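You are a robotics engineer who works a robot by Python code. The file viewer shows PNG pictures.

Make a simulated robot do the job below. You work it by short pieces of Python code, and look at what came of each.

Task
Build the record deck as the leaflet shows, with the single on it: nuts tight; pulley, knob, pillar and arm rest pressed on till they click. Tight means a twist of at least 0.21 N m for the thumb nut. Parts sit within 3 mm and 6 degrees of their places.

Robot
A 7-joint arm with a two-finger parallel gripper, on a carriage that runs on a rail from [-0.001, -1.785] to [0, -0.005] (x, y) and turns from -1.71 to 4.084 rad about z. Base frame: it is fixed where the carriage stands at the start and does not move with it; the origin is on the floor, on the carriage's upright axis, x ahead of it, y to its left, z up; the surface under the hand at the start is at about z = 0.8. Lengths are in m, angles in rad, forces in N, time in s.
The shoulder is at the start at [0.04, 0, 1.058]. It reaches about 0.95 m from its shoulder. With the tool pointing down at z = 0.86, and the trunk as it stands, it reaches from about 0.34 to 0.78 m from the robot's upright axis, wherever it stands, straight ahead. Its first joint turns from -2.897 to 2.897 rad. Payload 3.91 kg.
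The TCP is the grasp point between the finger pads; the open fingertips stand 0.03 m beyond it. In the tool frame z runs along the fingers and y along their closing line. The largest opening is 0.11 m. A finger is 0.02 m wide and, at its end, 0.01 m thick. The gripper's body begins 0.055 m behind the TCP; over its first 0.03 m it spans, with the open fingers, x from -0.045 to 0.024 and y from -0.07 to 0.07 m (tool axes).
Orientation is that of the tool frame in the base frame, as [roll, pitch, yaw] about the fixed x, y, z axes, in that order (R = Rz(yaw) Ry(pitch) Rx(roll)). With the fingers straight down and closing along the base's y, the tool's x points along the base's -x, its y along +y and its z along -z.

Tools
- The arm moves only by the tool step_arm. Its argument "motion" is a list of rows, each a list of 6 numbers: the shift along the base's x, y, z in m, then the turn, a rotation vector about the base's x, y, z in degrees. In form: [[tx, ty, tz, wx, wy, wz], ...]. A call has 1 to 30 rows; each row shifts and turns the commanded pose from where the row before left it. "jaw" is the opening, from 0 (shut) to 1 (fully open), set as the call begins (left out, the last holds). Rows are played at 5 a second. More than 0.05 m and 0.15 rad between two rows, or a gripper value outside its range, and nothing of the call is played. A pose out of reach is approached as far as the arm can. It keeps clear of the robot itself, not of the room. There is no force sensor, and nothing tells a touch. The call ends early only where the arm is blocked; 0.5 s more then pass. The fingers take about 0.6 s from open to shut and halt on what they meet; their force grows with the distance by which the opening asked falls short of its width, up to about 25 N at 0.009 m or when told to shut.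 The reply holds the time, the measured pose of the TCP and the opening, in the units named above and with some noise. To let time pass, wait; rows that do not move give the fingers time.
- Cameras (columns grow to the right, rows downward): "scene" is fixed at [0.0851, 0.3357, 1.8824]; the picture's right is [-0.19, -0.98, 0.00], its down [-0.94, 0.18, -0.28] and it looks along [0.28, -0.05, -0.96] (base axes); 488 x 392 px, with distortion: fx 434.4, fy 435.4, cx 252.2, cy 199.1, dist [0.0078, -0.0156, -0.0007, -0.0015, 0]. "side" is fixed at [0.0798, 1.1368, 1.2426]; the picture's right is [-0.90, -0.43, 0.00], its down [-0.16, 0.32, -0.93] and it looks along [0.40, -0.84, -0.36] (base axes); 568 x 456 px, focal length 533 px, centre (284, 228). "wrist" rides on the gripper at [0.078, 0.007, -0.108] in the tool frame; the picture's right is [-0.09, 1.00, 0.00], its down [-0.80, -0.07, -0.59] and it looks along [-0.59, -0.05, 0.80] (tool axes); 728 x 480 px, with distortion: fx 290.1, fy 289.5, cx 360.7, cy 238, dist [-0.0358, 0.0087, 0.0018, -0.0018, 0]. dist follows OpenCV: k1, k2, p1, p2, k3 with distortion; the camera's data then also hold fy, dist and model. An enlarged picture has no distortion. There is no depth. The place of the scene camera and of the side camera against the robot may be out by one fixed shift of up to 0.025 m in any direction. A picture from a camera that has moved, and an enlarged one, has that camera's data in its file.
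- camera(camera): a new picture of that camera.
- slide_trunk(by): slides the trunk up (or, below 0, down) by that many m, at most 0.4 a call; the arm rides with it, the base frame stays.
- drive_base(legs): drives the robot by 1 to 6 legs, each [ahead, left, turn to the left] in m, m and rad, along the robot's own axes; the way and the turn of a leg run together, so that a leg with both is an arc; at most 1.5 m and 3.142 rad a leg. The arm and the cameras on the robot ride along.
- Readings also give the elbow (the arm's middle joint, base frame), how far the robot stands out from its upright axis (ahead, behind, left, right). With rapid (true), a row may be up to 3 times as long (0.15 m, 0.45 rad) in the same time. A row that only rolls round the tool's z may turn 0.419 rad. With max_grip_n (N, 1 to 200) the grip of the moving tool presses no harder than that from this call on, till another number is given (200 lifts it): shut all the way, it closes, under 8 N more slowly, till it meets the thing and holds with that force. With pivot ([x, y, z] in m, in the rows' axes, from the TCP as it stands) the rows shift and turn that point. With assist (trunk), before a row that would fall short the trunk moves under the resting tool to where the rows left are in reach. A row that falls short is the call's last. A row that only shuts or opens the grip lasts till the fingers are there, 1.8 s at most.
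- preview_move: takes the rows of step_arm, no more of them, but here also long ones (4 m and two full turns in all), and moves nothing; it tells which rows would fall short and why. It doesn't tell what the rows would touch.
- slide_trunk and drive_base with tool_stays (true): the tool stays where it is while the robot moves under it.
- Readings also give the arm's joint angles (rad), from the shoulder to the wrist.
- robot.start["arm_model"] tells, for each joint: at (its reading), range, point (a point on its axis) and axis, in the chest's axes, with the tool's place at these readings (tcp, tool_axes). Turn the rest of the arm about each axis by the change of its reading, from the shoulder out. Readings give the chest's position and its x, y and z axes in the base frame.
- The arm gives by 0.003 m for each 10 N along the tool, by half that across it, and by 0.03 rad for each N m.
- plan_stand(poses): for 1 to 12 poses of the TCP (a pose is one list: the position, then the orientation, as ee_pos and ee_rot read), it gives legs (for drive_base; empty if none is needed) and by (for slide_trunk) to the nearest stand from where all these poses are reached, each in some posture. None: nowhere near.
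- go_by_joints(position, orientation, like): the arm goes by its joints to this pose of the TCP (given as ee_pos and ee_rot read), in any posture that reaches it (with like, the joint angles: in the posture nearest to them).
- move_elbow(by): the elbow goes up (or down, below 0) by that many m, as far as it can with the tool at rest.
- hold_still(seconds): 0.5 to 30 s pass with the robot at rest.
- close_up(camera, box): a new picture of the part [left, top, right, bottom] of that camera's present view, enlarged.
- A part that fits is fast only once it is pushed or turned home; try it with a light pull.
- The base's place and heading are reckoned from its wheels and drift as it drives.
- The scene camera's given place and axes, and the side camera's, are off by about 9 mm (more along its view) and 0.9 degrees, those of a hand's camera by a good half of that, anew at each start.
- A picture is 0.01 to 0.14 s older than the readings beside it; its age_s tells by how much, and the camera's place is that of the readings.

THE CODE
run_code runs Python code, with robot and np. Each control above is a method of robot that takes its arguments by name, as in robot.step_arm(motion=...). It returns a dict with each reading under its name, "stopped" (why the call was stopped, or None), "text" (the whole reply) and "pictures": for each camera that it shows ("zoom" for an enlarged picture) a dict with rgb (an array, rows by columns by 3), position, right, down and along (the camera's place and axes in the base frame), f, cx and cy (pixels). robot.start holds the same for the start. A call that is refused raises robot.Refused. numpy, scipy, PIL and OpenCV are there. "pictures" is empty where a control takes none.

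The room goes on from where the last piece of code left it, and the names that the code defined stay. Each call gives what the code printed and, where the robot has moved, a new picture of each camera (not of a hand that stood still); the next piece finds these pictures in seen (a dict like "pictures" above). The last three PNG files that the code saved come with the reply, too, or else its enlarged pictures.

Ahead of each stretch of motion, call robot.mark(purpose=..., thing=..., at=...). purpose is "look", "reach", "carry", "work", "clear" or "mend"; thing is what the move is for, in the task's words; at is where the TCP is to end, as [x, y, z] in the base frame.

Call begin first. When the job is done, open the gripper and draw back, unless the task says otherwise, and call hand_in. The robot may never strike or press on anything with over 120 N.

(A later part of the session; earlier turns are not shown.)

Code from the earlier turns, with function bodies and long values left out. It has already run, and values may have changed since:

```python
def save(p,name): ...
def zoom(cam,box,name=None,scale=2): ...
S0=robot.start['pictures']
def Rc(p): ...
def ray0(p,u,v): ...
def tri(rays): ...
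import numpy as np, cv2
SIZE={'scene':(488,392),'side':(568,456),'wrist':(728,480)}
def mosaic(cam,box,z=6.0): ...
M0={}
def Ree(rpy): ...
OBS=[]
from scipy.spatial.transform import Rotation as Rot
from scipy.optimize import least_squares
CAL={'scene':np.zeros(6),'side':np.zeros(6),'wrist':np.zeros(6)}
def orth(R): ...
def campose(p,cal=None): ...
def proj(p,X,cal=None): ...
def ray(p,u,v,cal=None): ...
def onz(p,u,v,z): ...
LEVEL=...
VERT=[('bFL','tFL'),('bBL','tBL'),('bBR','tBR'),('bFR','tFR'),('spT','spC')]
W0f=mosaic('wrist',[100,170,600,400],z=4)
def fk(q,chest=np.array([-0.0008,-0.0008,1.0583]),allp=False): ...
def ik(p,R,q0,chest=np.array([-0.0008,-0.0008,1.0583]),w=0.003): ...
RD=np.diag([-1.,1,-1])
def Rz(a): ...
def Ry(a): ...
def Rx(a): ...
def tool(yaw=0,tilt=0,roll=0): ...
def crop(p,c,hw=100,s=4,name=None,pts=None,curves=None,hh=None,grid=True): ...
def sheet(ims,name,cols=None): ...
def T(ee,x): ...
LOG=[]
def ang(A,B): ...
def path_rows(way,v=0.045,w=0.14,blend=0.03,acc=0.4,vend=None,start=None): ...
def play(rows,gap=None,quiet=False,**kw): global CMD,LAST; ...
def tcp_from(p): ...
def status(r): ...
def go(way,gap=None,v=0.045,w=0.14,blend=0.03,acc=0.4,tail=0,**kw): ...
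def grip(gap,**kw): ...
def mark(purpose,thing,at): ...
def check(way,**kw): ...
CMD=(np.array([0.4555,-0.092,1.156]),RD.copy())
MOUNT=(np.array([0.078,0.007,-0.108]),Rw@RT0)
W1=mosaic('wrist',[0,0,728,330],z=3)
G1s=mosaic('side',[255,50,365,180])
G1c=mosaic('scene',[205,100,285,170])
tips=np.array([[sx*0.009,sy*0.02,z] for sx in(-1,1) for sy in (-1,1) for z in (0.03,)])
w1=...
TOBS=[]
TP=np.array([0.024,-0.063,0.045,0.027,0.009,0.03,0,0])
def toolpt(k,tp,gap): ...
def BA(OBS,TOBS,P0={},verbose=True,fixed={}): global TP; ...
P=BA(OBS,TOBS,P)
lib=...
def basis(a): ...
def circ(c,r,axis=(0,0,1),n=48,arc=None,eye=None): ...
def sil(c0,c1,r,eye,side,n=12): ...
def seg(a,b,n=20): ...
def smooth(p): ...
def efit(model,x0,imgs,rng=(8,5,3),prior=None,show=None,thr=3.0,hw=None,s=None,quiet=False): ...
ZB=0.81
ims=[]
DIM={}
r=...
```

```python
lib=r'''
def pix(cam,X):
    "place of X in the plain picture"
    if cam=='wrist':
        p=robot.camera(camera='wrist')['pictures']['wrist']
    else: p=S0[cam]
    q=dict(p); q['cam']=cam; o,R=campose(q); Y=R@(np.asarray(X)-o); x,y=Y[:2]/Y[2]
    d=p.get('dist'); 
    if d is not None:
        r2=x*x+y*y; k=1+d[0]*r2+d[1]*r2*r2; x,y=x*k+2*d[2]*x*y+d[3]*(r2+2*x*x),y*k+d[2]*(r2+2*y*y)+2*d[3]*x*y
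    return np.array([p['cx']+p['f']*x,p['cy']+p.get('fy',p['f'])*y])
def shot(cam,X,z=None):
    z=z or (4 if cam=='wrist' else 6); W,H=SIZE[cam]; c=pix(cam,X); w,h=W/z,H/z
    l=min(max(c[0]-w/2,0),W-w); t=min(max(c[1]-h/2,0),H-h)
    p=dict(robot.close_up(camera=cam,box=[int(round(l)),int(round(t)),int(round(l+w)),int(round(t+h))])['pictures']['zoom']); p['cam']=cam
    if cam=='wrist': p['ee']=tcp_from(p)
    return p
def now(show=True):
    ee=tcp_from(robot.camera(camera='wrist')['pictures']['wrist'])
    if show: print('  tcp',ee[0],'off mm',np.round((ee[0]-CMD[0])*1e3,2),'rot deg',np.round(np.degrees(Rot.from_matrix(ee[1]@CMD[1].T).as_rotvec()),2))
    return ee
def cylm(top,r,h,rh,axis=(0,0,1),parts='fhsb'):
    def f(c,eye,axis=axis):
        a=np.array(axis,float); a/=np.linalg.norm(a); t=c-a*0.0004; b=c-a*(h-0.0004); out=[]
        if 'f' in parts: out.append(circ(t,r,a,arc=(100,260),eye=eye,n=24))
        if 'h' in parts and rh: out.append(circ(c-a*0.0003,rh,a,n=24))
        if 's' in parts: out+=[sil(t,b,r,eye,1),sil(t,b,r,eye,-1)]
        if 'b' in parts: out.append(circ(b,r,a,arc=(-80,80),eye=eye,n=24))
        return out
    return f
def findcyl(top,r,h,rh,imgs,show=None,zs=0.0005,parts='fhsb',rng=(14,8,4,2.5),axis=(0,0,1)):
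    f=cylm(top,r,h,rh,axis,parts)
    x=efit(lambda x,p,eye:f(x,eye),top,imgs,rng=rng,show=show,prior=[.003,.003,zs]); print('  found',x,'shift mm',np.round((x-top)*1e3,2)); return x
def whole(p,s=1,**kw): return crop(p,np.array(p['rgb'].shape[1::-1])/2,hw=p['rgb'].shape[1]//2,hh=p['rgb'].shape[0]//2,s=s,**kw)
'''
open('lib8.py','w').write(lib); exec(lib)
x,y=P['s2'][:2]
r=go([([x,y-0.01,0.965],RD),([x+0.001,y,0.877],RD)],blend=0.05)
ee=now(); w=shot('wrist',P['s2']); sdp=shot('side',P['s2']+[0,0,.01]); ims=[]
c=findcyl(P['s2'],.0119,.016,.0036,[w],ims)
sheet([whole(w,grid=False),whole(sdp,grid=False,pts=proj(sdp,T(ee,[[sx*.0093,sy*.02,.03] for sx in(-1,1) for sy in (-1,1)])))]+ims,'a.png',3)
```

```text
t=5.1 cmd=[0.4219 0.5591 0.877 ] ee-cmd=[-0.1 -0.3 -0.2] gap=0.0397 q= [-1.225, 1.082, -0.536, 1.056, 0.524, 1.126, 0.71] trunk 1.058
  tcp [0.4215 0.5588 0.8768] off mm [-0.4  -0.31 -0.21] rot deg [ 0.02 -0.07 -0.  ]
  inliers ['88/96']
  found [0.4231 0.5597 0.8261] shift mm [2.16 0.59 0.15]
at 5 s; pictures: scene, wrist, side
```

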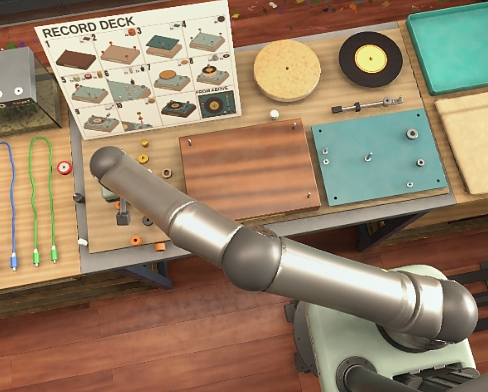

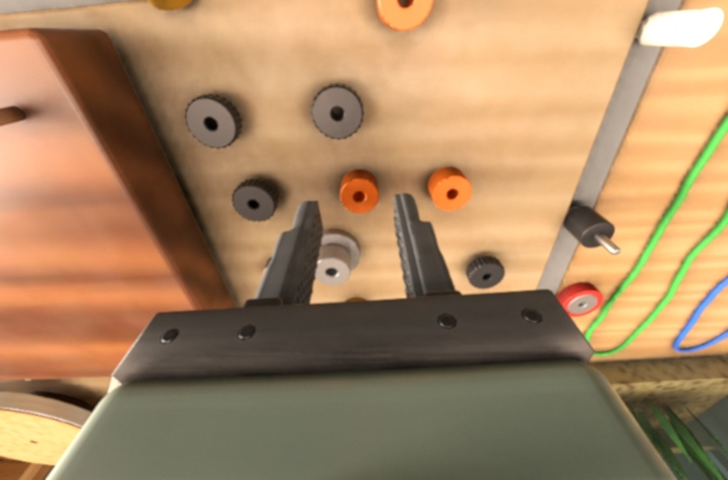

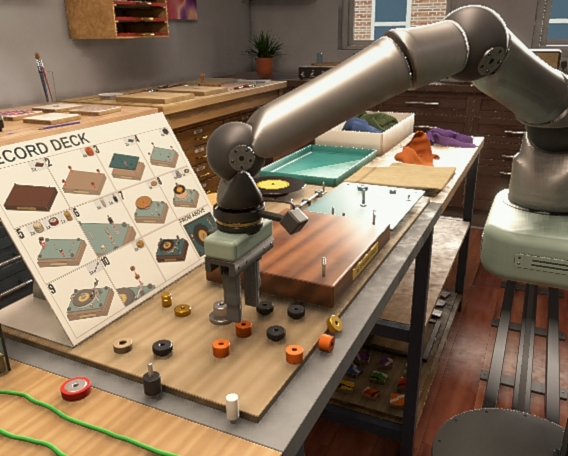

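View /workdir/runs/start0/a.png

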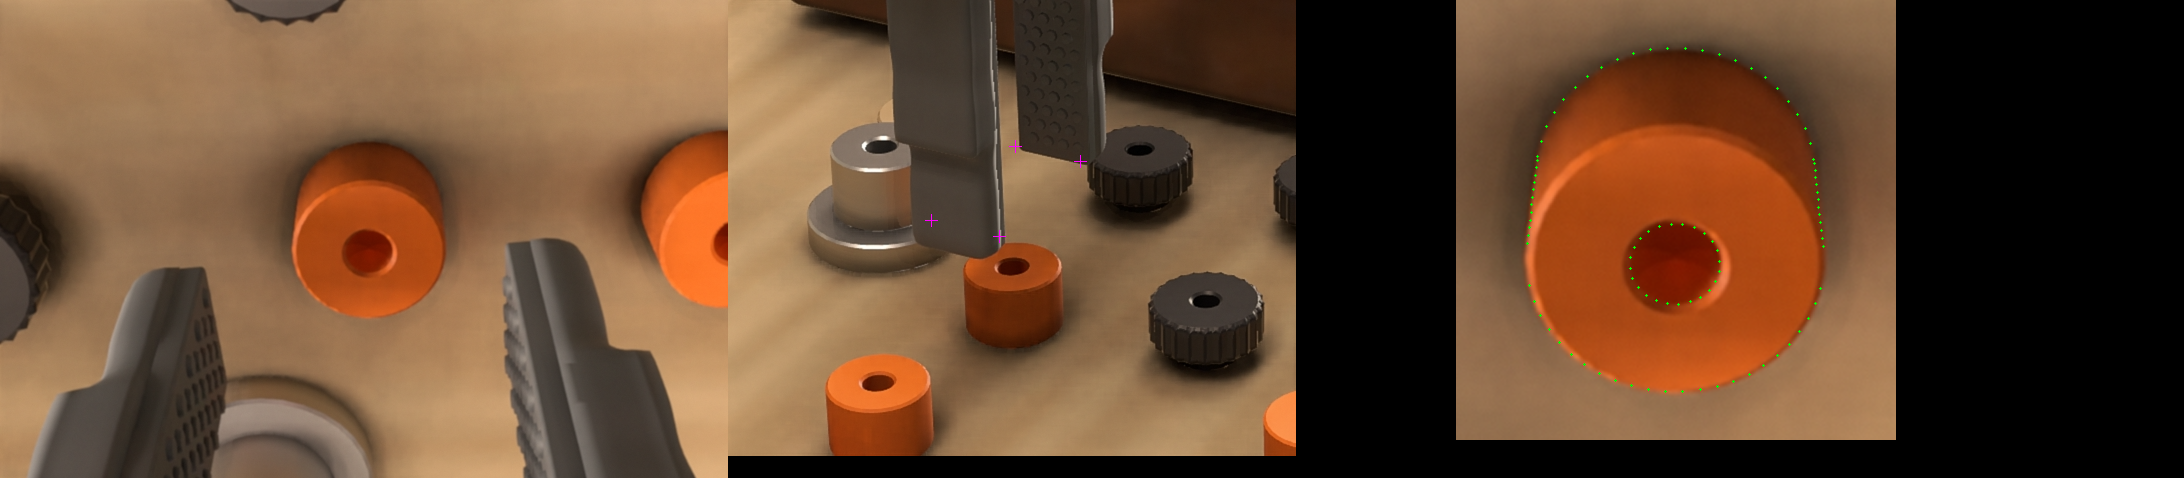

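```python
W2=mosaic('wrist',[0,0,728,335],z=3); W2['cam']='wrist'; W2['ee']=tcp_from(W2); W2['gap']=0.0397
G2s=mosaic('side',[195,215,310,345]); G2s['ee']=W2['ee']; G2s['gap']=0.0397
SH={'s':(.0119,.016,.0036),'n':(.0138,.0095,.0034),'red':(.0179,.012,.0034),'puck':(.0128,.018,.004),'w':(.0128,.010,.0034)}
def shp(k): return SH.get(k) or SH[k[0]]
ims=[]; new=[]
for k in ['s1','s2','n1','n2','n3','n4','red','puck']:
    c=findcyl(P[k],*shp(k),[W2],ims,parts='fhs' if k=='puck' else 'fhsb'); new.append((W2,k,proj(W2,c)))
sheet(ims,'a.png',4)
kk=['sc1','sc2','sc3','sc4','pmp','pmm','ppp']
whole(G2s,s=2,name='b.png',pts=proj(G2s,T(G2s['ee'],[toolpt(k,TP,.0397) for k in kk])));
```

```text
inliers ['96/96']
  found [0.426  0.6167 0.8261] shift mm [2.17 0.72 0.2 ]
  inliers ['86/96']
  found [0.4232 0.5597 0.8259] shift mm [ 2.25  0.56 -0.11]
  inliers ['71/96']
  found [0.5027 0.6522 0.8219] shift mm [ 5.3   1.88 -3.25]
  inliers ['82/96']
  found [0.4244 0.4915 0.8221] shift mm [ 3.4  -0.92 -3.11]
  inliers ['58/96']
  found [0.374  0.4802 0.8168] shift mm [ 3.22 -3.92 -8.44]
  inliers ['62/96']
  found [0.3744 0.5522 0.8221] shift mm [ 2.45  0.14 -2.97]
  inliers ['73/96']
  found [0.5584 0.754  0.8099] shift mm [ 3.42  0.79 -0.77]
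  inliers ['23/72']
  found [0.4881 0.5336 0.8225] shift mm [ 15.3   -2.   -13.63]
at 5 s; pictures: a.png, b.png
```

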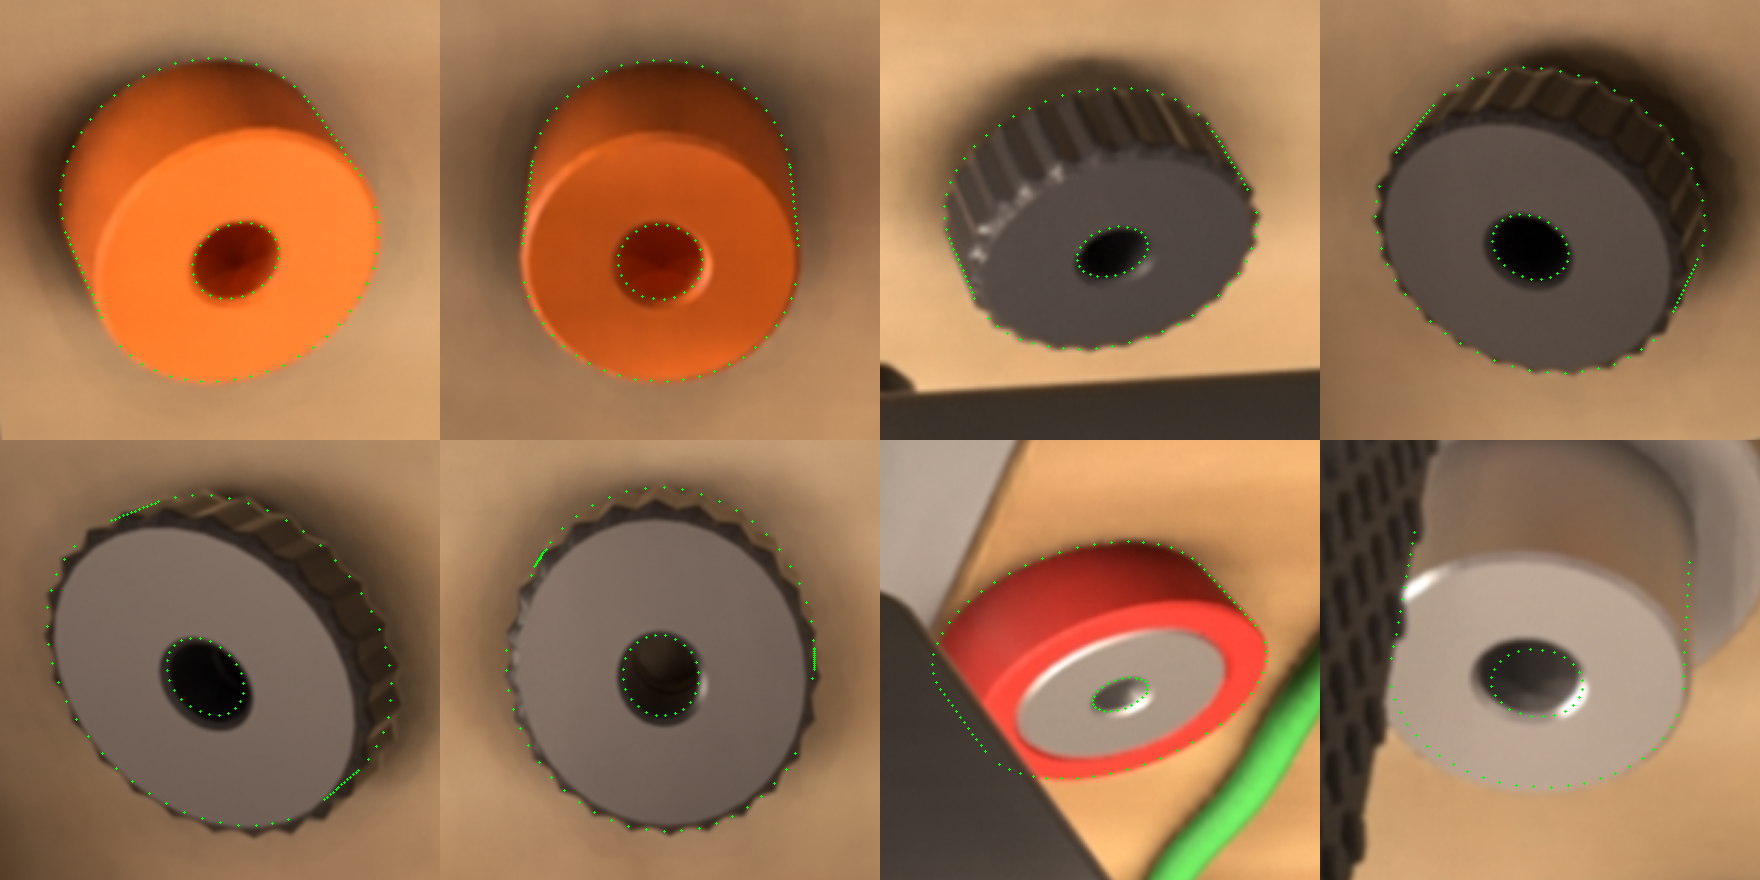

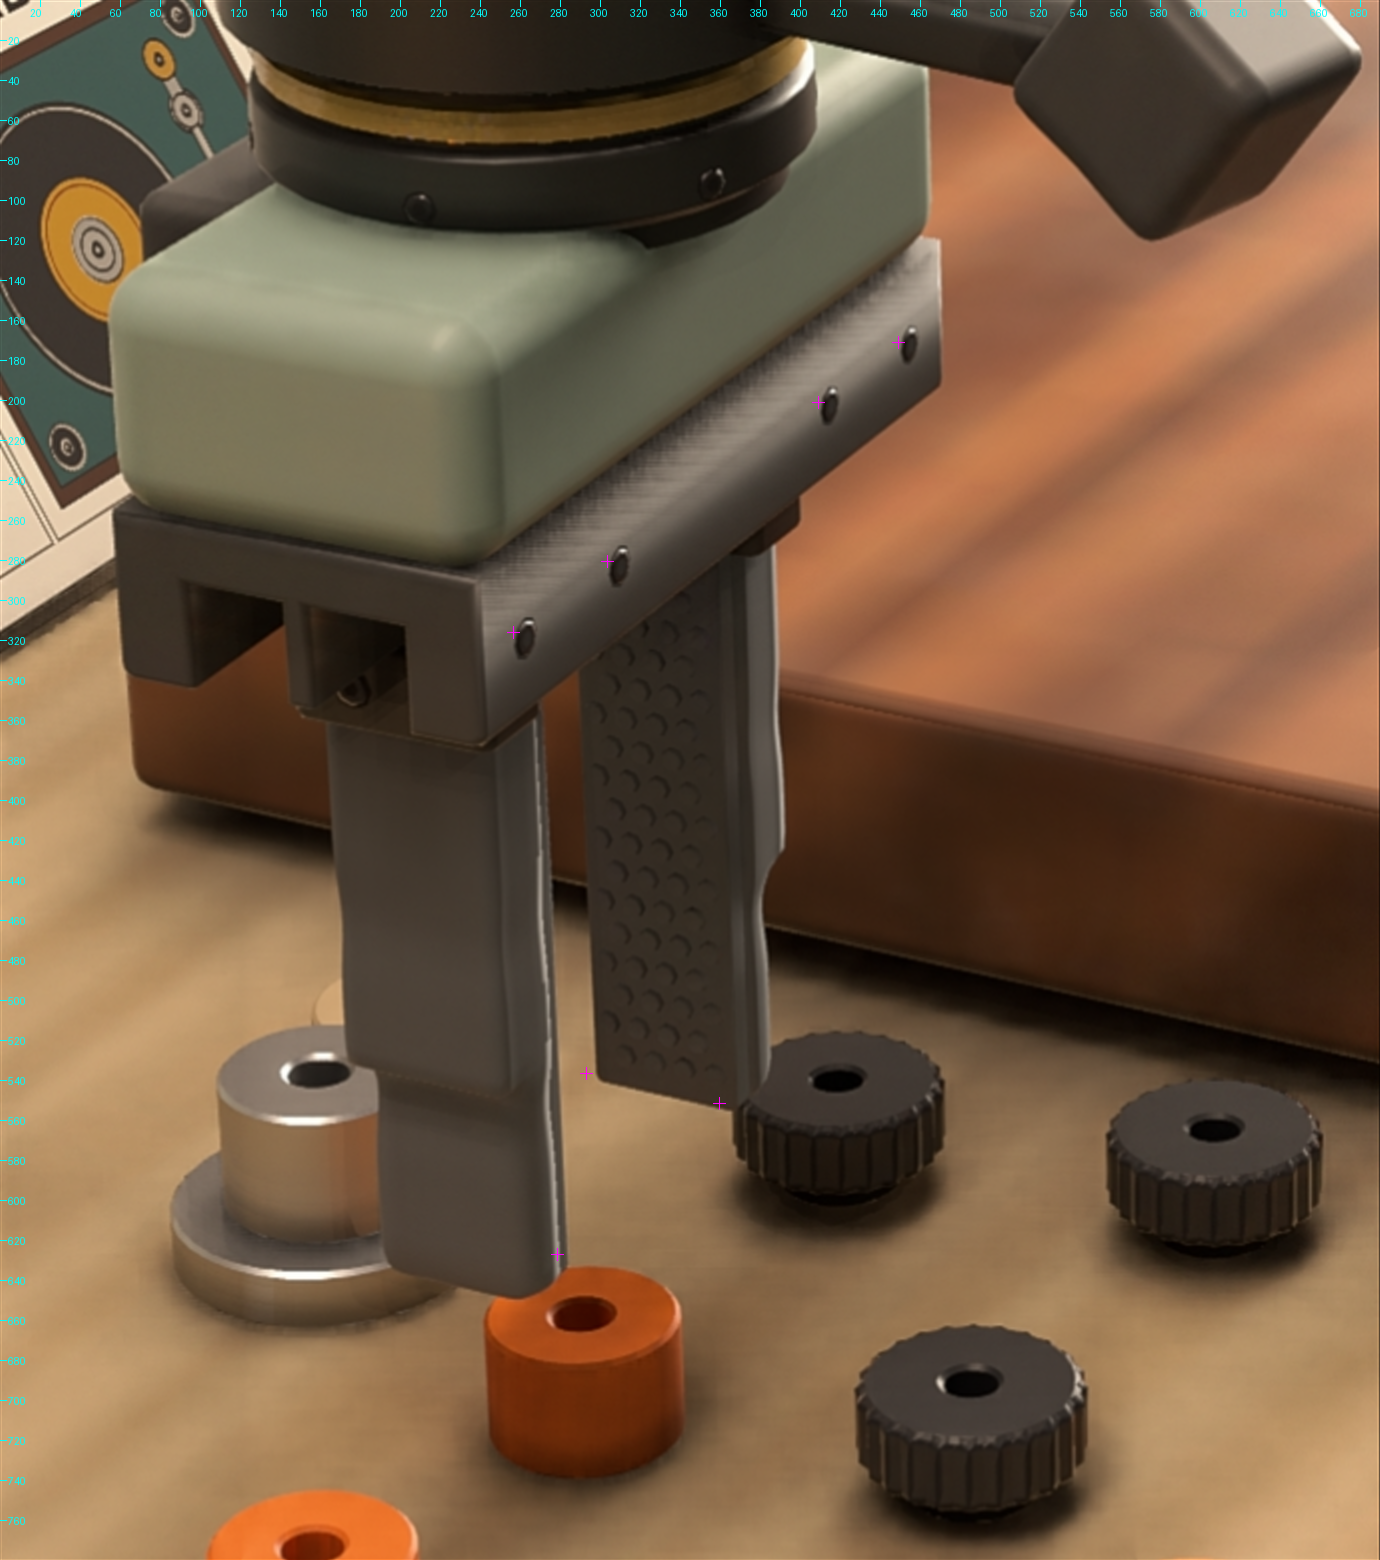

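```python
lib=r'''
def findcyl(top,r,h,rh,imgs,show=None,freez=False,parts='fhsb',rng=(14,8,4,2.5),axis=(0,0,1)):
    f=cylm(top,r,h,rh,axis,parts); top=np.array(top,float)
    if freez: x=efit(lambda x,p,eye:f(x,eye),top,imgs,rng=rng,show=show)
    else: x=np.r_[efit(lambda x,p,eye:f(np.r_[x,top[2]],eye),top[:2],imgs,rng=rng,show=show),top[2]]
    print('  found',x,'shift mm',np.round((x-top)*1e3,2)); return x
def BA(OBS,TOBS,P0={},verbose=True,sv=(0.0007,0.001)):
    global TP,VO
    names=sorted({k for _,k,_ in OBS}); idx={k:i for i,k in enumerate(names)}
    X0=[P0[k] if k in P0 else tri([ray(p,*uv) for p,kk,uv in OBS if kk==k])[0] for k in names]
    groups={}
    for p,k,uv in OBS: groups.setdefault(id(p),(p,[],[])); groups[id(p)][1].append(idx[k]); groups[id(p)][2].append(uv)
    key=lambda p:tuple(np.round(p['ee'][0],4))
    views=sorted({key(p) for p,_,_ in OBS+TOBS if 'ee' in p}); nv=len(views); vi={k:i for i,k in enumerate(views)}
    tg={}
    for p,k,uv in TOBS: tg.setdefault(id(p),(p,[],[])); tg[id(p)][1].append(k); tg[id(p)][2].append(uv)
    def res(x,det=False):
        cal={'scene':x[:6],'side':x[6:12],'wrist':x[12:18]}; tp=x[18:26]; vo=x[26:26+6*nv].reshape(-1,6); X=x[26+6*nv:].reshape(-1,3); r=[]; rt=[]
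        for p,ii,uv in groups.values():
            Y=X[ii]
            if p['cam']=='wrist': o=vo[vi[key(p)]]; Y=Y-o[:3]-np.cross(o[3:],Y-p['ee'][0])
            r.append(((proj(p,Y,cal)-np.array(uv))/p.get('sig',1.2)).ravel())
        for p,ks,uv in tg.values():
            Y=T(p['ee'],[toolpt(k,tp,p['gap']-0.0006) for k in ks])
            if p['cam']!='wrist': o=vo[vi[key(p)]]; Y=Y+o[:3]+np.cross(o[3:],Y-p['ee'][0])
            rt.append(((proj(p,Y,cal)-np.array(uv))/np.array([(1.0 if k[0]=='s' else 2.0) for k in ks])[:,None]).ravel())
        if det: return r,rt
        r+=rt
        for c,(st,sr) in {'scene':(.015,.012),'side':(.015,.012),'wrist':(.004,.007)}.items(): r+= [cal[c][:3]/st,cal[c][3:]/sr]
        r+=[(tp[5:]-[0.03,0,0])/0.0005,(vo[:,:3]/sv[0]).ravel(),(vo[:,3:]/sv[1]).ravel()]
        for L in LEVEL:
            z=np.array([X[idx[k],2] for k in L if k in idx]); r.append((z-z.mean())/0.0002)
        for a,b in VERT: r.append((X[idx[a],:2]-X[idx[b],:2])/0.0002)
        return np.concatenate(r)
    s=least_squares(res,np.r_[CAL['scene'],CAL['side'],CAL['wrist'],TP,np.zeros(6*nv),np.ravel(X0)],x_scale=1e-3,loss='soft_l1',f_scale=2,max_nfev=30)
    x=s.x; CAL.update({'scene':x[:6],'side':x[6:12],'wrist':x[12:18]}); TP=x[18:26]; VO=dict(zip(views,x[26:26+6*nv].reshape(-1,6)))
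    r0,rt=res(x,True)
    if verbose:
        for (p,ii,uv),r in zip(groups.values(),r0):
            e=np.linalg.norm(r.reshape(-1,2),axis=1)*p.get('sig',1.2); print(p['cam'],'rms',np.sqrt((e**2).mean()).round(2),[(names[i],float(round(v,1))) for i,v in zip(ii,e) if v>2.5])
        for (p,ks,uv),r in zip(tg.values(),rt): print(p['cam'],ks,np.round(r,1))
        print(CAL,TP)
        for k,v in VO.items(): print(np.array(k),np.round(v*1e3,2))
    return {k:x[26+6*nv:].reshape(-1,3)[i] for k,i in idx.items()}
'''
open('lib9.py','w').write(lib); exec(lib)
SH['n']=(.0136,.0095,.0034)
for k in ['s1','s2','n1','n2','n3','n4','red']:
    c=findcyl(P[k]+[.002,.0005,0],*shp(k),[W2]); OBS.append((W2,k,proj(W2,c)))
for k,v in dict(sc4=(526,637),sc3=(620,566),sc2=(830,405),sc1=(909,344),pmm=(598,1079),pmp=(731,1109)).items(): TOBS.append((G2s,k,np.array(v)/2))
Pold=P
P=BA(OBS,TOBS,P)
for k in ['s1','s2','s3','tFL','tFR','tBR','tBL','bFL','spT','single','red']: print(k,P[k],np.round((P[k]-Pold[k])*1e3,1))
c=findcyl(P['s2'],.0119,.016,.0036,[w])
```

```text
inliers ['95/96']
  found [0.4261 0.6168 0.8259] shift mm [0.28 0.28 0.  ]
  inliers ['86/96']
  found [0.4231 0.5597 0.826 ] shift mm [0.2  0.06 0.  ]
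  inliers ['65/96']
  found [0.4994 0.6505 0.8251] shift mm [ 0.04 -0.33  0.  ]
  inliers ['75/96']
  found [0.4228 0.4929 0.8252] shift mm [-0.2   0.02  0.  ]
  inliers ['69/96']
  found [0.3727 0.4848 0.8252] shift mm [-0.08  0.17  0.  ]
  inliers ['34/96']
  found [0.3742 0.5524 0.8251] shift mm [ 0.23 -0.17  0.  ]
  inliers ['70/96']
  found [0.5575 0.7531 0.8107] shift mm [ 0.5  -0.58  0.  ]
scene rms 1.12 [('brdFL', 4.9)]
side rms 0.82 []
wrist rms 0.99 []
wrist rms 0.97 [('pulley', 3.0)]
wrist rms 0.73 []
wrist ['sc1', 'sc2', 'sc3', 'sc4', 'pmp', 'pmm', 'ppp', 'ppm'] [ 0.4  0.8 -0.2 -0.7  0.1 -0.4 -0.1  0.2  1.5 -0.1  1.2 -1.4 -1.9  0.3 -1.4  0.6]
side ['sc4', 'sc3', 'sc2', 'sc1', 'pmp', 'ppp'] [-0.2 -0.5 -0.2 -0.  -0.2 -0.5 -0.4 -0.1 -0.5 -1.6  1.3 -2. ]
scene ['sc4', 'sc3', 'ppp', 'pmp'] [-0.2  0.2 -0.2  0.1  1.2 -0.3 -1.3  0.3]
scene ['sc4', 'sc3', 'pmm', 'pmp', 'ppp'] [-0.2 -0.   0.  -0.1 -0.1  0.9 -0.4  0.3  2.6 -0. ]
wrist ['pmp', 'ppp', 'pmm', 'sc3', 'sc4'] [ 2.1 -0.5 -3.6 -0.1  1.9  0.7 -0.3  0.4  0.4 -0.1]
side ['sc4', 'sc3', 'sc2', 'sc1', 'pmm', 'pmp'] [ 0.2  0.5  0.2  0.   0.2  0.1  0.5  0.1  0.8 -0.8  0.6 -0.8]
{'scene': array([-0.0049,  0.0065,  0.0115, -0.0057, -0.0036,  0.0003]), 'side': array([ 0.0029,  0.0171, -0.0006,  0.0119, -0.0031,  0.0132]), 'wrist': array([ 0.0017, -0.0034, -0.002 ,  0.0092,  0.001 , -0.0019])} [ 0.0224 -0.0625  0.0457  0.0251  0.0092  0.03   -0.0001 -0.    ]
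[0.4215 0.5588 0.8768] [-0.14 -0.84  0.61 -0.22  0.62  0.35]
[0.4441 0.2906 1.028 ] [ 0.43 -0.13  0.32  1.03 -1.62 -0.88]
[ 0.455  -0.0914  1.1565] [-0.25  1.04 -1.02 -0.55  0.81  0.55]
s1 [0.4258 0.6156 0.8267] [ 2.  -0.4  0.8]
s2 [0.4228 0.5588 0.8268] [ 1.9 -0.3  0.8]
s3 [0.3286 0.5874 0.8268] [ 2.2 -0.2  0.7]
tFL [0.3534 0.4199 0.8883] [1.5 0.2 0.3]
tFR [0.3488 0.1569 0.8883] [0.6 1.  0.3]
tBR [0.532  0.1536 0.8883] [0.  0.1 0.2]
tBL [0.5369 0.4164 0.8883] [ 1.  -0.6  0.3]
bFL [0.3534 0.42   0.8572] [1.5 0.2 0.3]
spT [ 0.4244 -0.0171  0.8743] [-0.1  1.  -0.1]
single [ 0.7049 -0.1015  0.835 ] [-1.5  0.6  0.4]
red [0.5573 0.7514 0.8113] [ 2.3 -1.8  0.7]
  inliers ['72/96']
  found [0.4228 0.5598 0.8268] shift mm [-0.05  1.    0.  ]
at 5 s; pictures: none, as the robot has not moved
```

```python
def aim(p,ee=None):
    "command that puts the seen TCP at p, given the present tracking offset"
    ee=ee or now(False); return np.array(p,float)-(ee[0]-CMD[0])
g=np.r_[c[:2],0.845]
mark('reach','spacer',g)
go([(aim(g),RD)],v=0.02)
grip(0.0)
ee=now(); w=shot('wrist',T(ee,[0,0,.02])); ims=[]
c=findcyl(np.r_[c[:2],0.8268],.0119,.016,.0036,[w],ims,parts='fhb'); HOLD=ee[1].T@(c-ee[0]); print('in hand',HOLD)
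t=P['tBR']; pre=np.r_[t[:2],t[2]+0.026+0.034]
mark('carry','spacer',np.r_[t[:2],0.895])
go([(g+[0,0,0.115],RD),(pre+[0,0,0.02],RD),(pre,RD)],blend=[0.05,0.04])
ee=now(); w2=shot('wrist',T(ee,[0,0,.045])); sdp=shot('side',t+[0,0,.02])
sheet([whole(w,grid=False),whole(w2,grid=False,pts=proj(w2,[t,P['bBR'],T(ee,HOLD)])),whole(sdp,grid=False,pts=proj(sdp,[t]))]+ims,'b.png',2)
```

```text
t=6.4 cmd=[0.4231 0.5601 0.8452] ee-cmd=[-0.8 -1.3 -0.8] gap=0.0397 q= [-1.215, 1.131, -0.517, 1.049, 0.531, 1.084, 0.709] trunk 1.058
t=6.9 cmd=[0.4231 0.5601 0.8452] ee-cmd=[-0.9 -1.  -0.5] gap=0.0228 q= [-1.215, 1.131, -0.517, 1.047, 0.531, 1.084, 0.709] trunk 1.0579
  tcp [0.4222 0.5608 0.8457] off mm [-0.99  0.62  0.48] rot deg [-0.02  0.08  0.07]
  inliers ['59/72']
  found [0.4226 0.5606 0.8268] shift mm [-0.13  0.79  0.  ]
in hand [-0.0005 -0.0001  0.0189]
t=10.1 cmd=[0.532  0.1536 0.9483] ee-cmd=[-1.3 -1.4 -1.4] gap=0.0228 q= [-0.784, 0.614, -0.644, 1.785, 0.459, 0.899, -0.066] trunk 1.0579
  tcp [0.5309 0.1545 0.9477] off mm [-1.15  0.89 -0.56] rot deg [0.03 0.12 0.11]
at 10 s; pictures: scene, wrist, side, b.png
```

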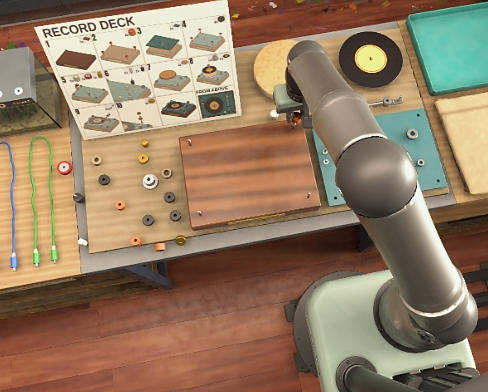

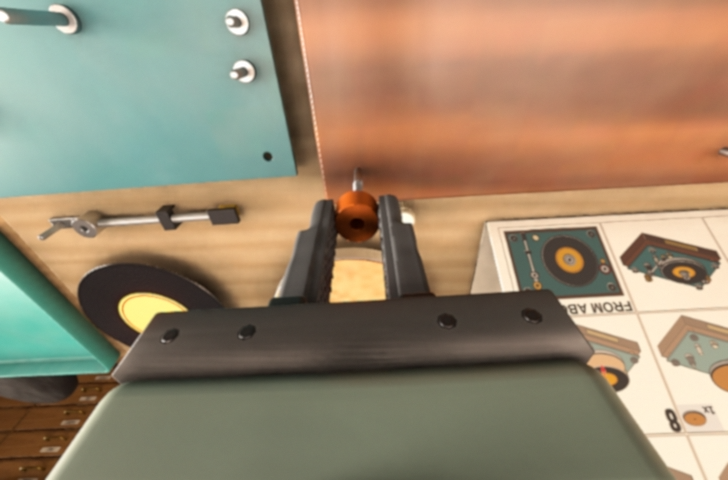

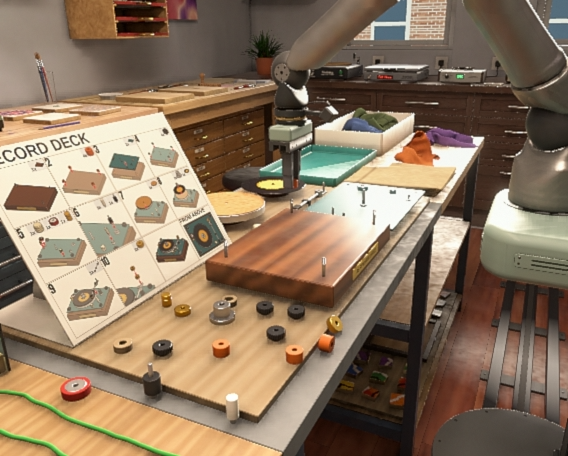

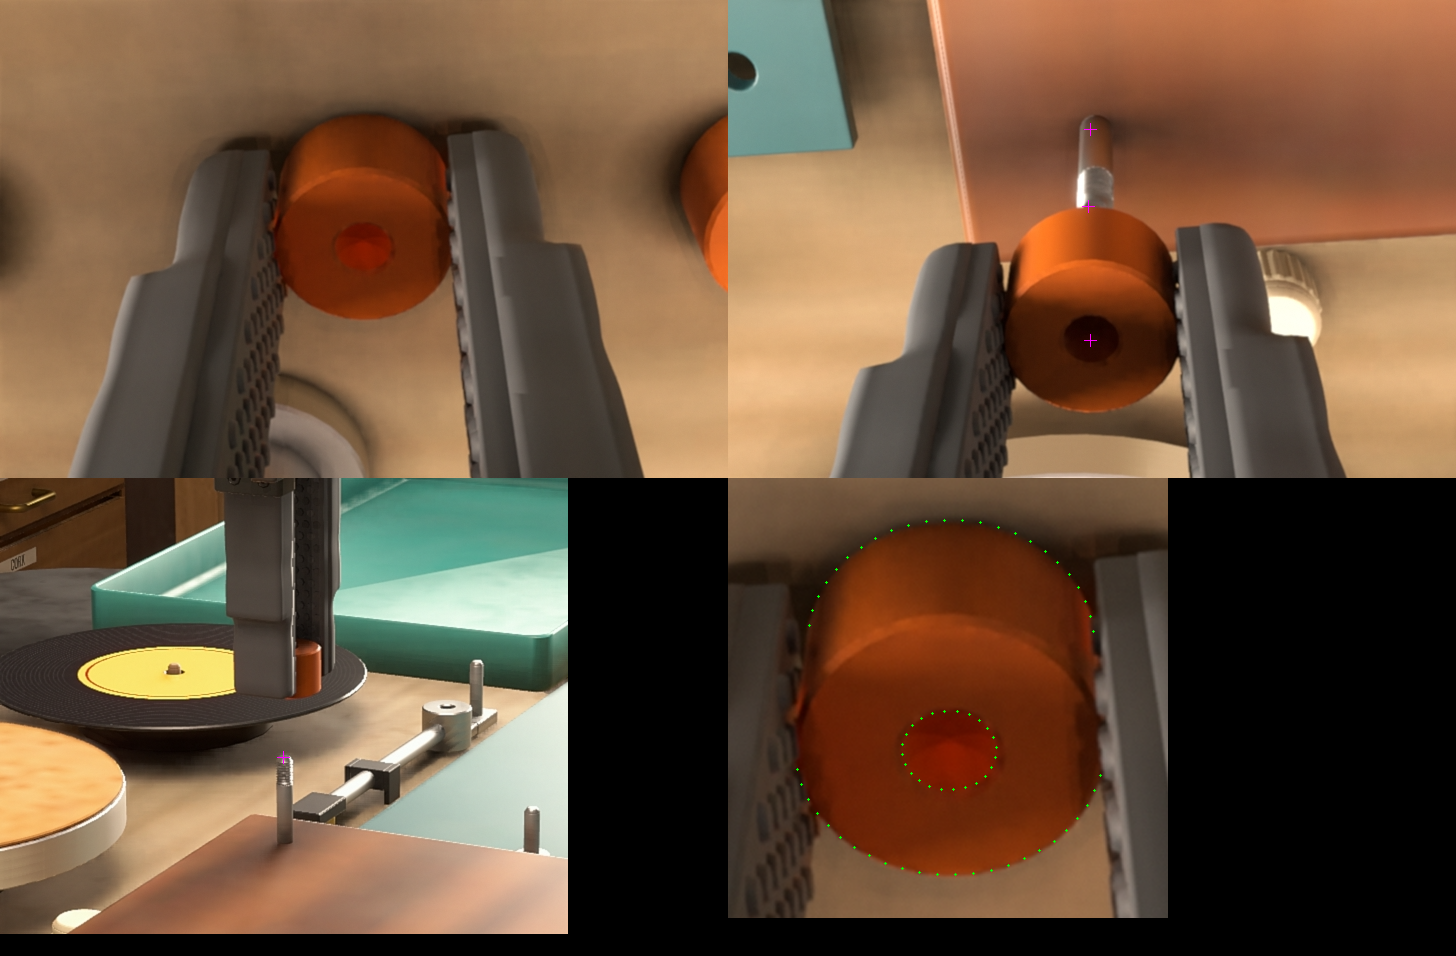

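```python
W3=mosaic('wrist',[0,0,728,335],z=3); W3['cam']='wrist'; W3['ee']=tcp_from(W3); W3['gap']=0.0228
G3s=mosaic('side',[250,95,345,230]); G3s['ee']=W3['ee']; G3s['gap']=0.0228
ims=[]
ks=['hBL','cBL','pinP','pinI','spT','hub','armpin','single','bBR','bBL']
for k in ks:
    u=proj(W3,P[k]); ims.append(crop(W3,u,hw=35,s=5,pts=[u])); print(k,u)
sheet(ims,'a.png',5)
kk=['sc1','sc2','sc3','sc4']
whole(G3s,s=2,name='b.png',pts=proj(G3s,T(G3s['ee'],[toolpt(k,TP,.0228) for k in kk])));
```

```text
hBL [837.0514 503.2796]
cBL [925.8987 561.4327]
pinP [716.2431  78.7244]
pinI [731.3575 248.3565]
spT [ 1.4307 50.7959]
hub [270.6314 720.1222]
armpin [130.9103 748.4546]
single [504.2286 995.6727]
bBR [1110.7118  549.4723]
bBL [2255.6034  476.4558]
at 10 s; pictures: a.png, b.png
```

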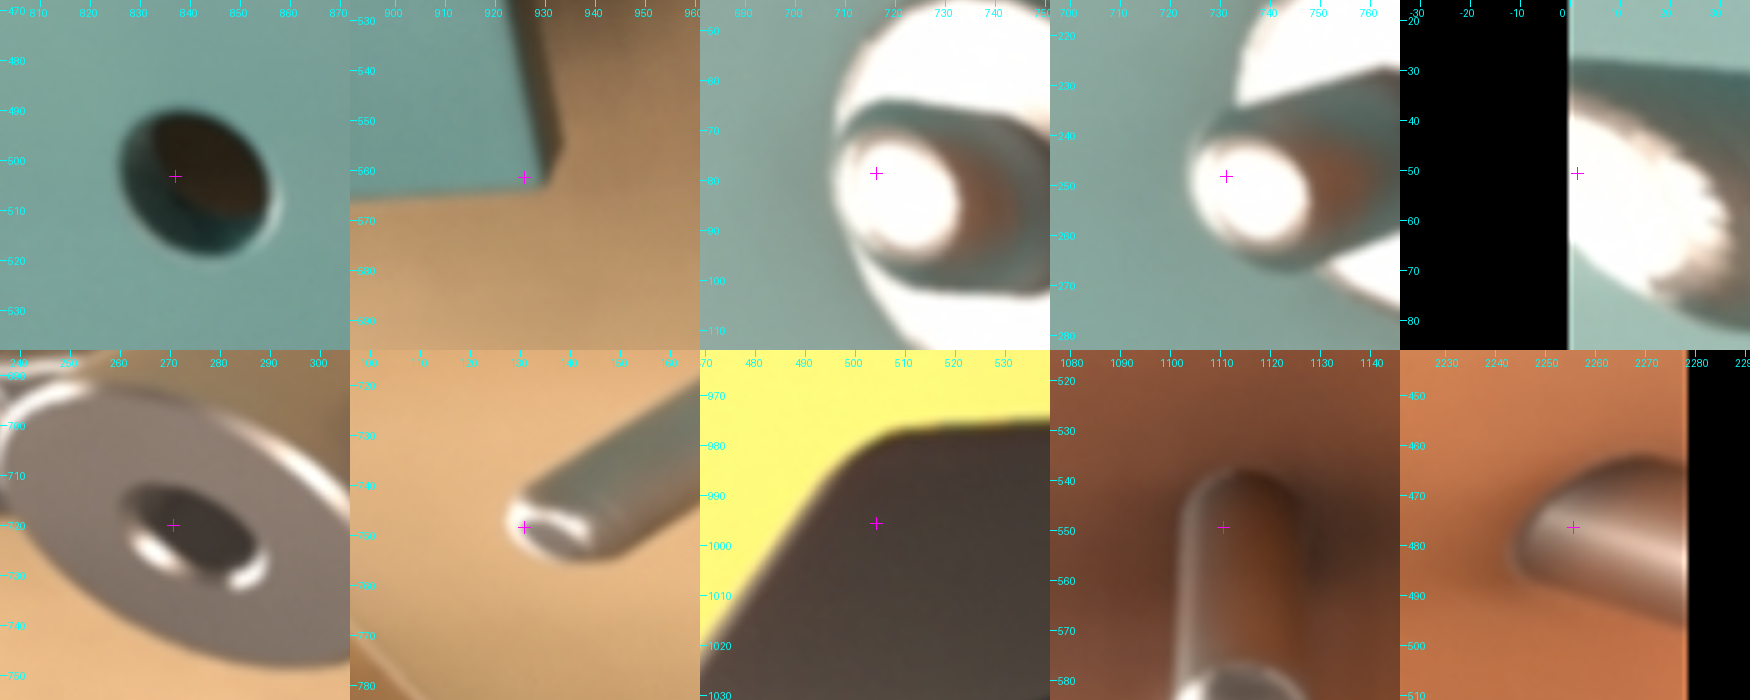

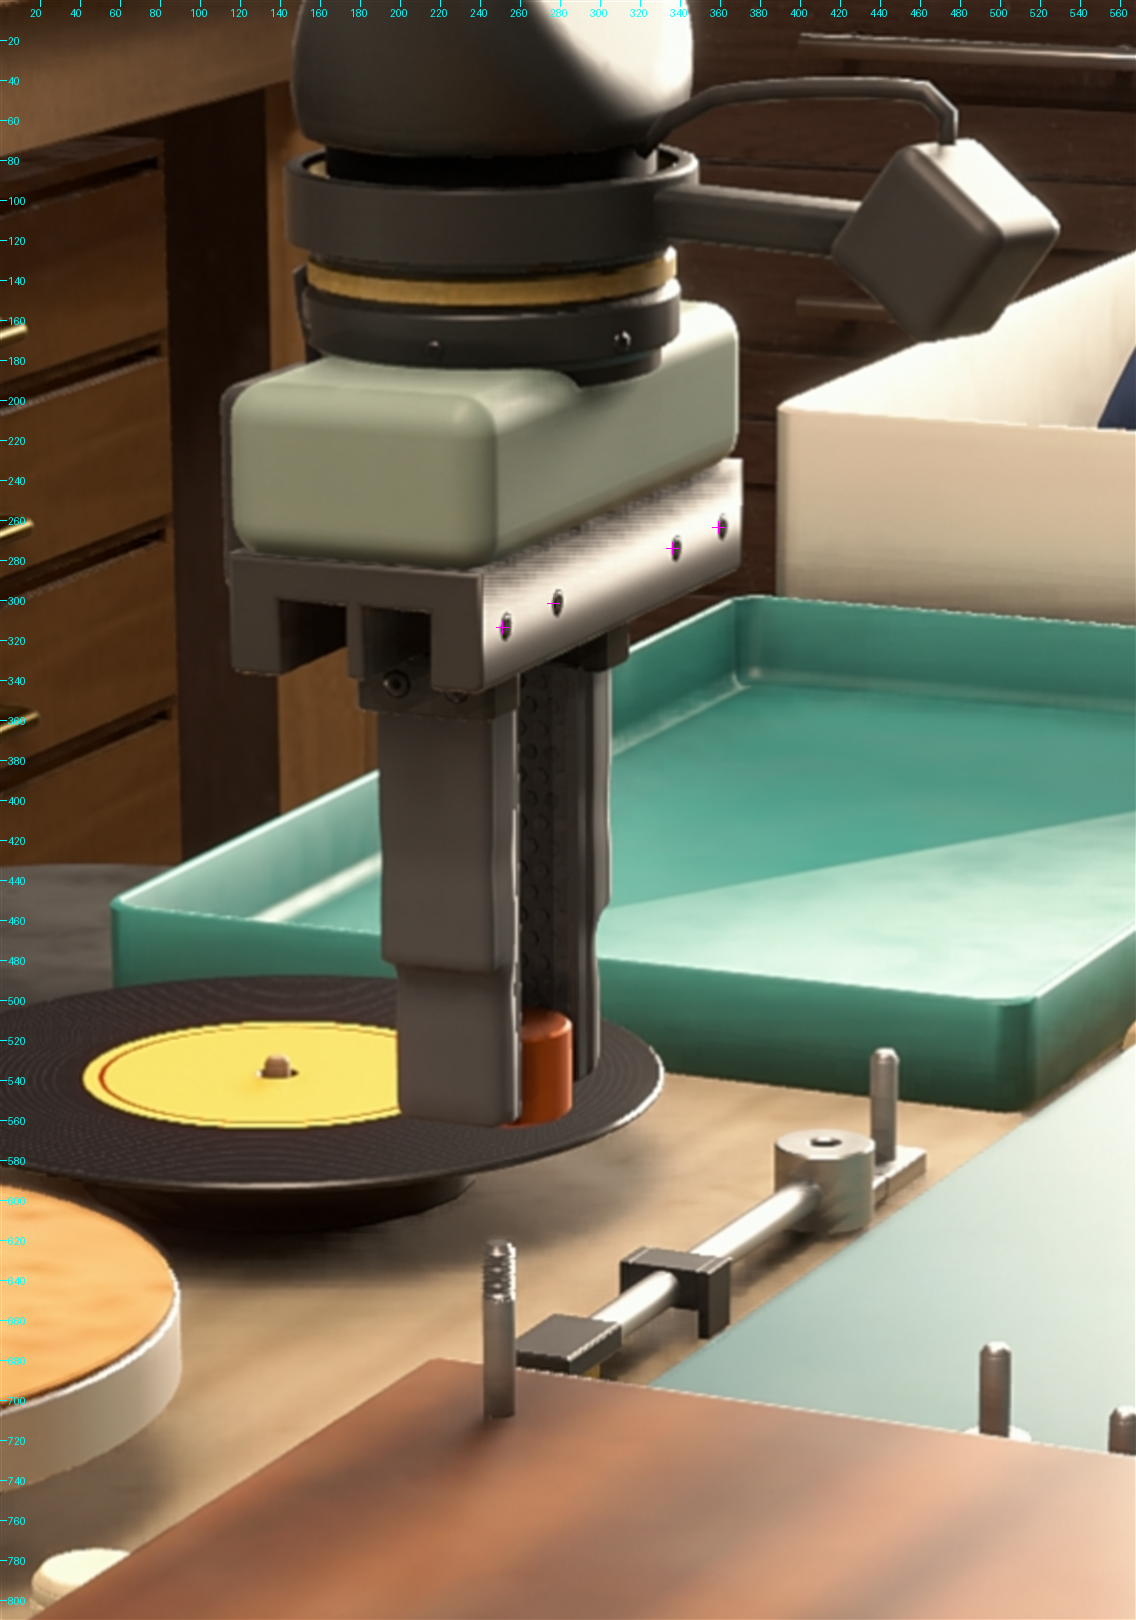

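```python
for k,v in dict(hBL=(841.2,504.5),cBL=(930,563),pinP=(721.5,83.5),pinI=(737,251.3),hub=(275,722),armpin=(136.5,750.5),bBR=(1114.8,548.5)).items(): OBS.append((W3,k,np.array(v)))
for k,v in dict(sc4=(506,627),sc3=(557.5,602.5),sc2=(676,547.5),sc1=(722,526)).items(): TOBS.append((G3s,k,np.array(v)/2))
def repose(p,ee):
    p.setdefault('ee_rep',p.get('ee')); p['ee']=ee
    if p['cam']=='wrist':
        p['position']=ee[0]+ee[1]@MOUNT[0]; R=MOUNT[1]@ee[1].T; p['right'],p['down'],p['along']=R; p['_R']=R
    return p
for ps,c_ in [((M0['wrist'],W0f,M0['scene']),[0.4555,-0.092,1.156]),((W1,G1s,G1c),[0.445,0.29,1.03]),((W2,G2s),LOG[1][0][0]),((W3,G3s),CMD[0])]:
    for p in ps: repose(p,(np.array(c_,float),RD))
Pold=P
P=BA(OBS,TOBS,P)
for k in ['s1','s2','s3','tFL','tFR','tBR','tBL','bFL','spT','single','red','brdFL']: print(k,P[k],np.round((P[k]-Pold[k])*1e3,1))
print(np.linalg.norm(P['tFL']-P['tFR']),np.linalg.norm(P['tFL']-P['tBL']))
```

```text
scene rms 1.12 [('brdFL', 4.8)]
side rms 0.81 []
wrist rms 1.04 []
wrist rms 0.94 [('pulley', 2.7)]
wrist rms 0.72 []
wrist rms 0.67 []
wrist ['sc1', 'sc2', 'sc3', 'sc4', 'pmp', 'pmm', 'ppp', 'ppm'] [ 0.3  0.7 -0.1 -0.8  0.1 -0.4 -0.1  0.3  1.6 -0.1  1.2 -1.4 -2.1  0.4 -1.5  0.6]
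side ['sc4', 'sc3', 'sc2', 'sc1', 'pmp', 'ppp'] [-0.1 -0.6 -0.1 -0.  -0.  -0.5 -0.2 -0.1 -0.5 -1.7  1.3 -2.1]
scene ['sc4', 'sc3', 'ppp', 'pmp'] [-0.   0.3 -0.   0.2  1.2 -0.3 -1.2  0.3]
scene ['sc4', 'sc3', 'pmm', 'pmp', 'ppp'] [-0.3 -0.1 -0.1 -0.1 -0.2  0.9 -0.5  0.3  2.7 -0.1]
wrist ['pmp', 'ppp', 'pmm', 'sc3', 'sc4'] [ 2.1 -0.5 -3.6 -0.1  1.9  0.7 -0.3  0.4  0.3 -0.1]
side ['sc4', 'sc3', 'sc2', 'sc1', 'pmm', 'pmp'] [-0.1  0.4 -0.1 -0.1 -0.1 -0.   0.2 -0.1  0.9 -0.8  0.7 -0.9]
side ['sc4', 'sc3', 'sc2', 'sc1'] [ 0.1 -0.3  0.1  0.   0.3  0.2  0.4  0.3]
{'scene': array([-0.0046,  0.0054,  0.0105, -0.0058, -0.0039,  0.0006]), 'side': array([ 0.0019,  0.0163, -0.0011,  0.0118, -0.0028,  0.0136]), 'wrist': array([ 0.0017, -0.0033, -0.0021,  0.0101,  0.0011, -0.0021])} [ 0.0223 -0.0626  0.0458  0.0251  0.0092  0.03   -0.0001 -0.    ]
[0.4219 0.5591 0.877 ] [ 0.34 -1.09  1.04  0.27 -0.3   0.12]
[0.445 0.29  1.03 ] [ 0.27  0.24 -0.96 -0.44 -0.51  0.3 ]
[ 0.4555 -0.092   1.156 ] [ 0.07  1.08 -0.1  -0.06  0.2   0.21]
[0.532  0.1536 0.9483] [-0.72 -0.26  0.1   0.25  0.72 -0.33]
s1 [0.4268 0.6157 0.8273] [0.9 0.1 0.6]
s2 [0.4237 0.5589 0.8273] [0.9 0.1 0.6]
s3 [0.3294 0.5875 0.8273] [0.9 0.1 0.6]
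tFL [0.3543 0.4199 0.8889] [ 0.8 -0.   0.6]
tFR [0.3495 0.1567 0.8889] [ 0.7 -0.2  0.6]
tBR [0.5328 0.1534 0.8889] [ 0.8 -0.3  0.6]
tBL [0.5378 0.4163 0.8889] [ 1.  -0.1  0.6]
bFL [0.3543 0.4199 0.8577] [ 0.8 -0.   0.5]
spT [ 0.4251 -0.0174  0.8747] [ 0.8 -0.4  0.4]
single [ 0.7057 -0.1019  0.8355] [ 0.8 -0.4  0.5]
red [0.5583 0.7516 0.8119] [1.  0.2 0.6]
brdFL [0.3213 0.7064 0.8107] [0.9 0.2 0.5]
0.2632140031802071 0.1836214198007009
at 10 s; pictures: none, as the robot has not moved
```

```python
lib=r'''
def shot(cam,X,z=None):
    z=z or (4 if cam=='wrist' else 6); W,H=SIZE[cam]; c=pix(cam,X); w,h=W/z,H/z
    l=min(max(c[0]-w/2,0),W-w); t=min(max(c[1]-h/2,0),H-h)
    p=dict(robot.close_up(camera=cam,box=[int(round(l)),int(round(t)),int(round(l+w)),int(round(t+h))])['pictures']['zoom']); p['cam']=cam
    if cam=='wrist': p['ee']=tcp_from(p); repose(p,(CMD[0].copy(),CMD[1].copy()))
    return p
def wide(box=(0,0,728,335),z=3):
    p=mosaic('wrist',list(box),z=z); p['ee']=tcp_from(p); return repose(p,(CMD[0].copy(),CMD[1].copy()))
'''
open('lib10.py','w').write(lib); exec(lib)
xy=CMD[0][:2]+[0.001,0.0002]
mark('carry','spacer',np.r_[xy,0.8937])
go([(np.r_[xy,0.930],RD,0.02),(np.r_[xy,0.8937],RD,0.009)],blend=0.005)
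w=shot('wrist',T(CMD,[0,0,.02])); sdp=shot('side',P['tBR'])
sheet([whole(w,grid=False),whole(sdp,grid=False)],'b.png',2)
```

```text
t=11.7 cmd=[0.533  0.1538 0.8937] ee-cmd=[ 0.2  0.7 -0.6] gap=0.0228 q= [-0.738, 0.698, -0.579, 1.805, 0.515, 0.794, -0.105] trunk 1.058
at 12 s; pictures: scene, wrist, side, b.png
```

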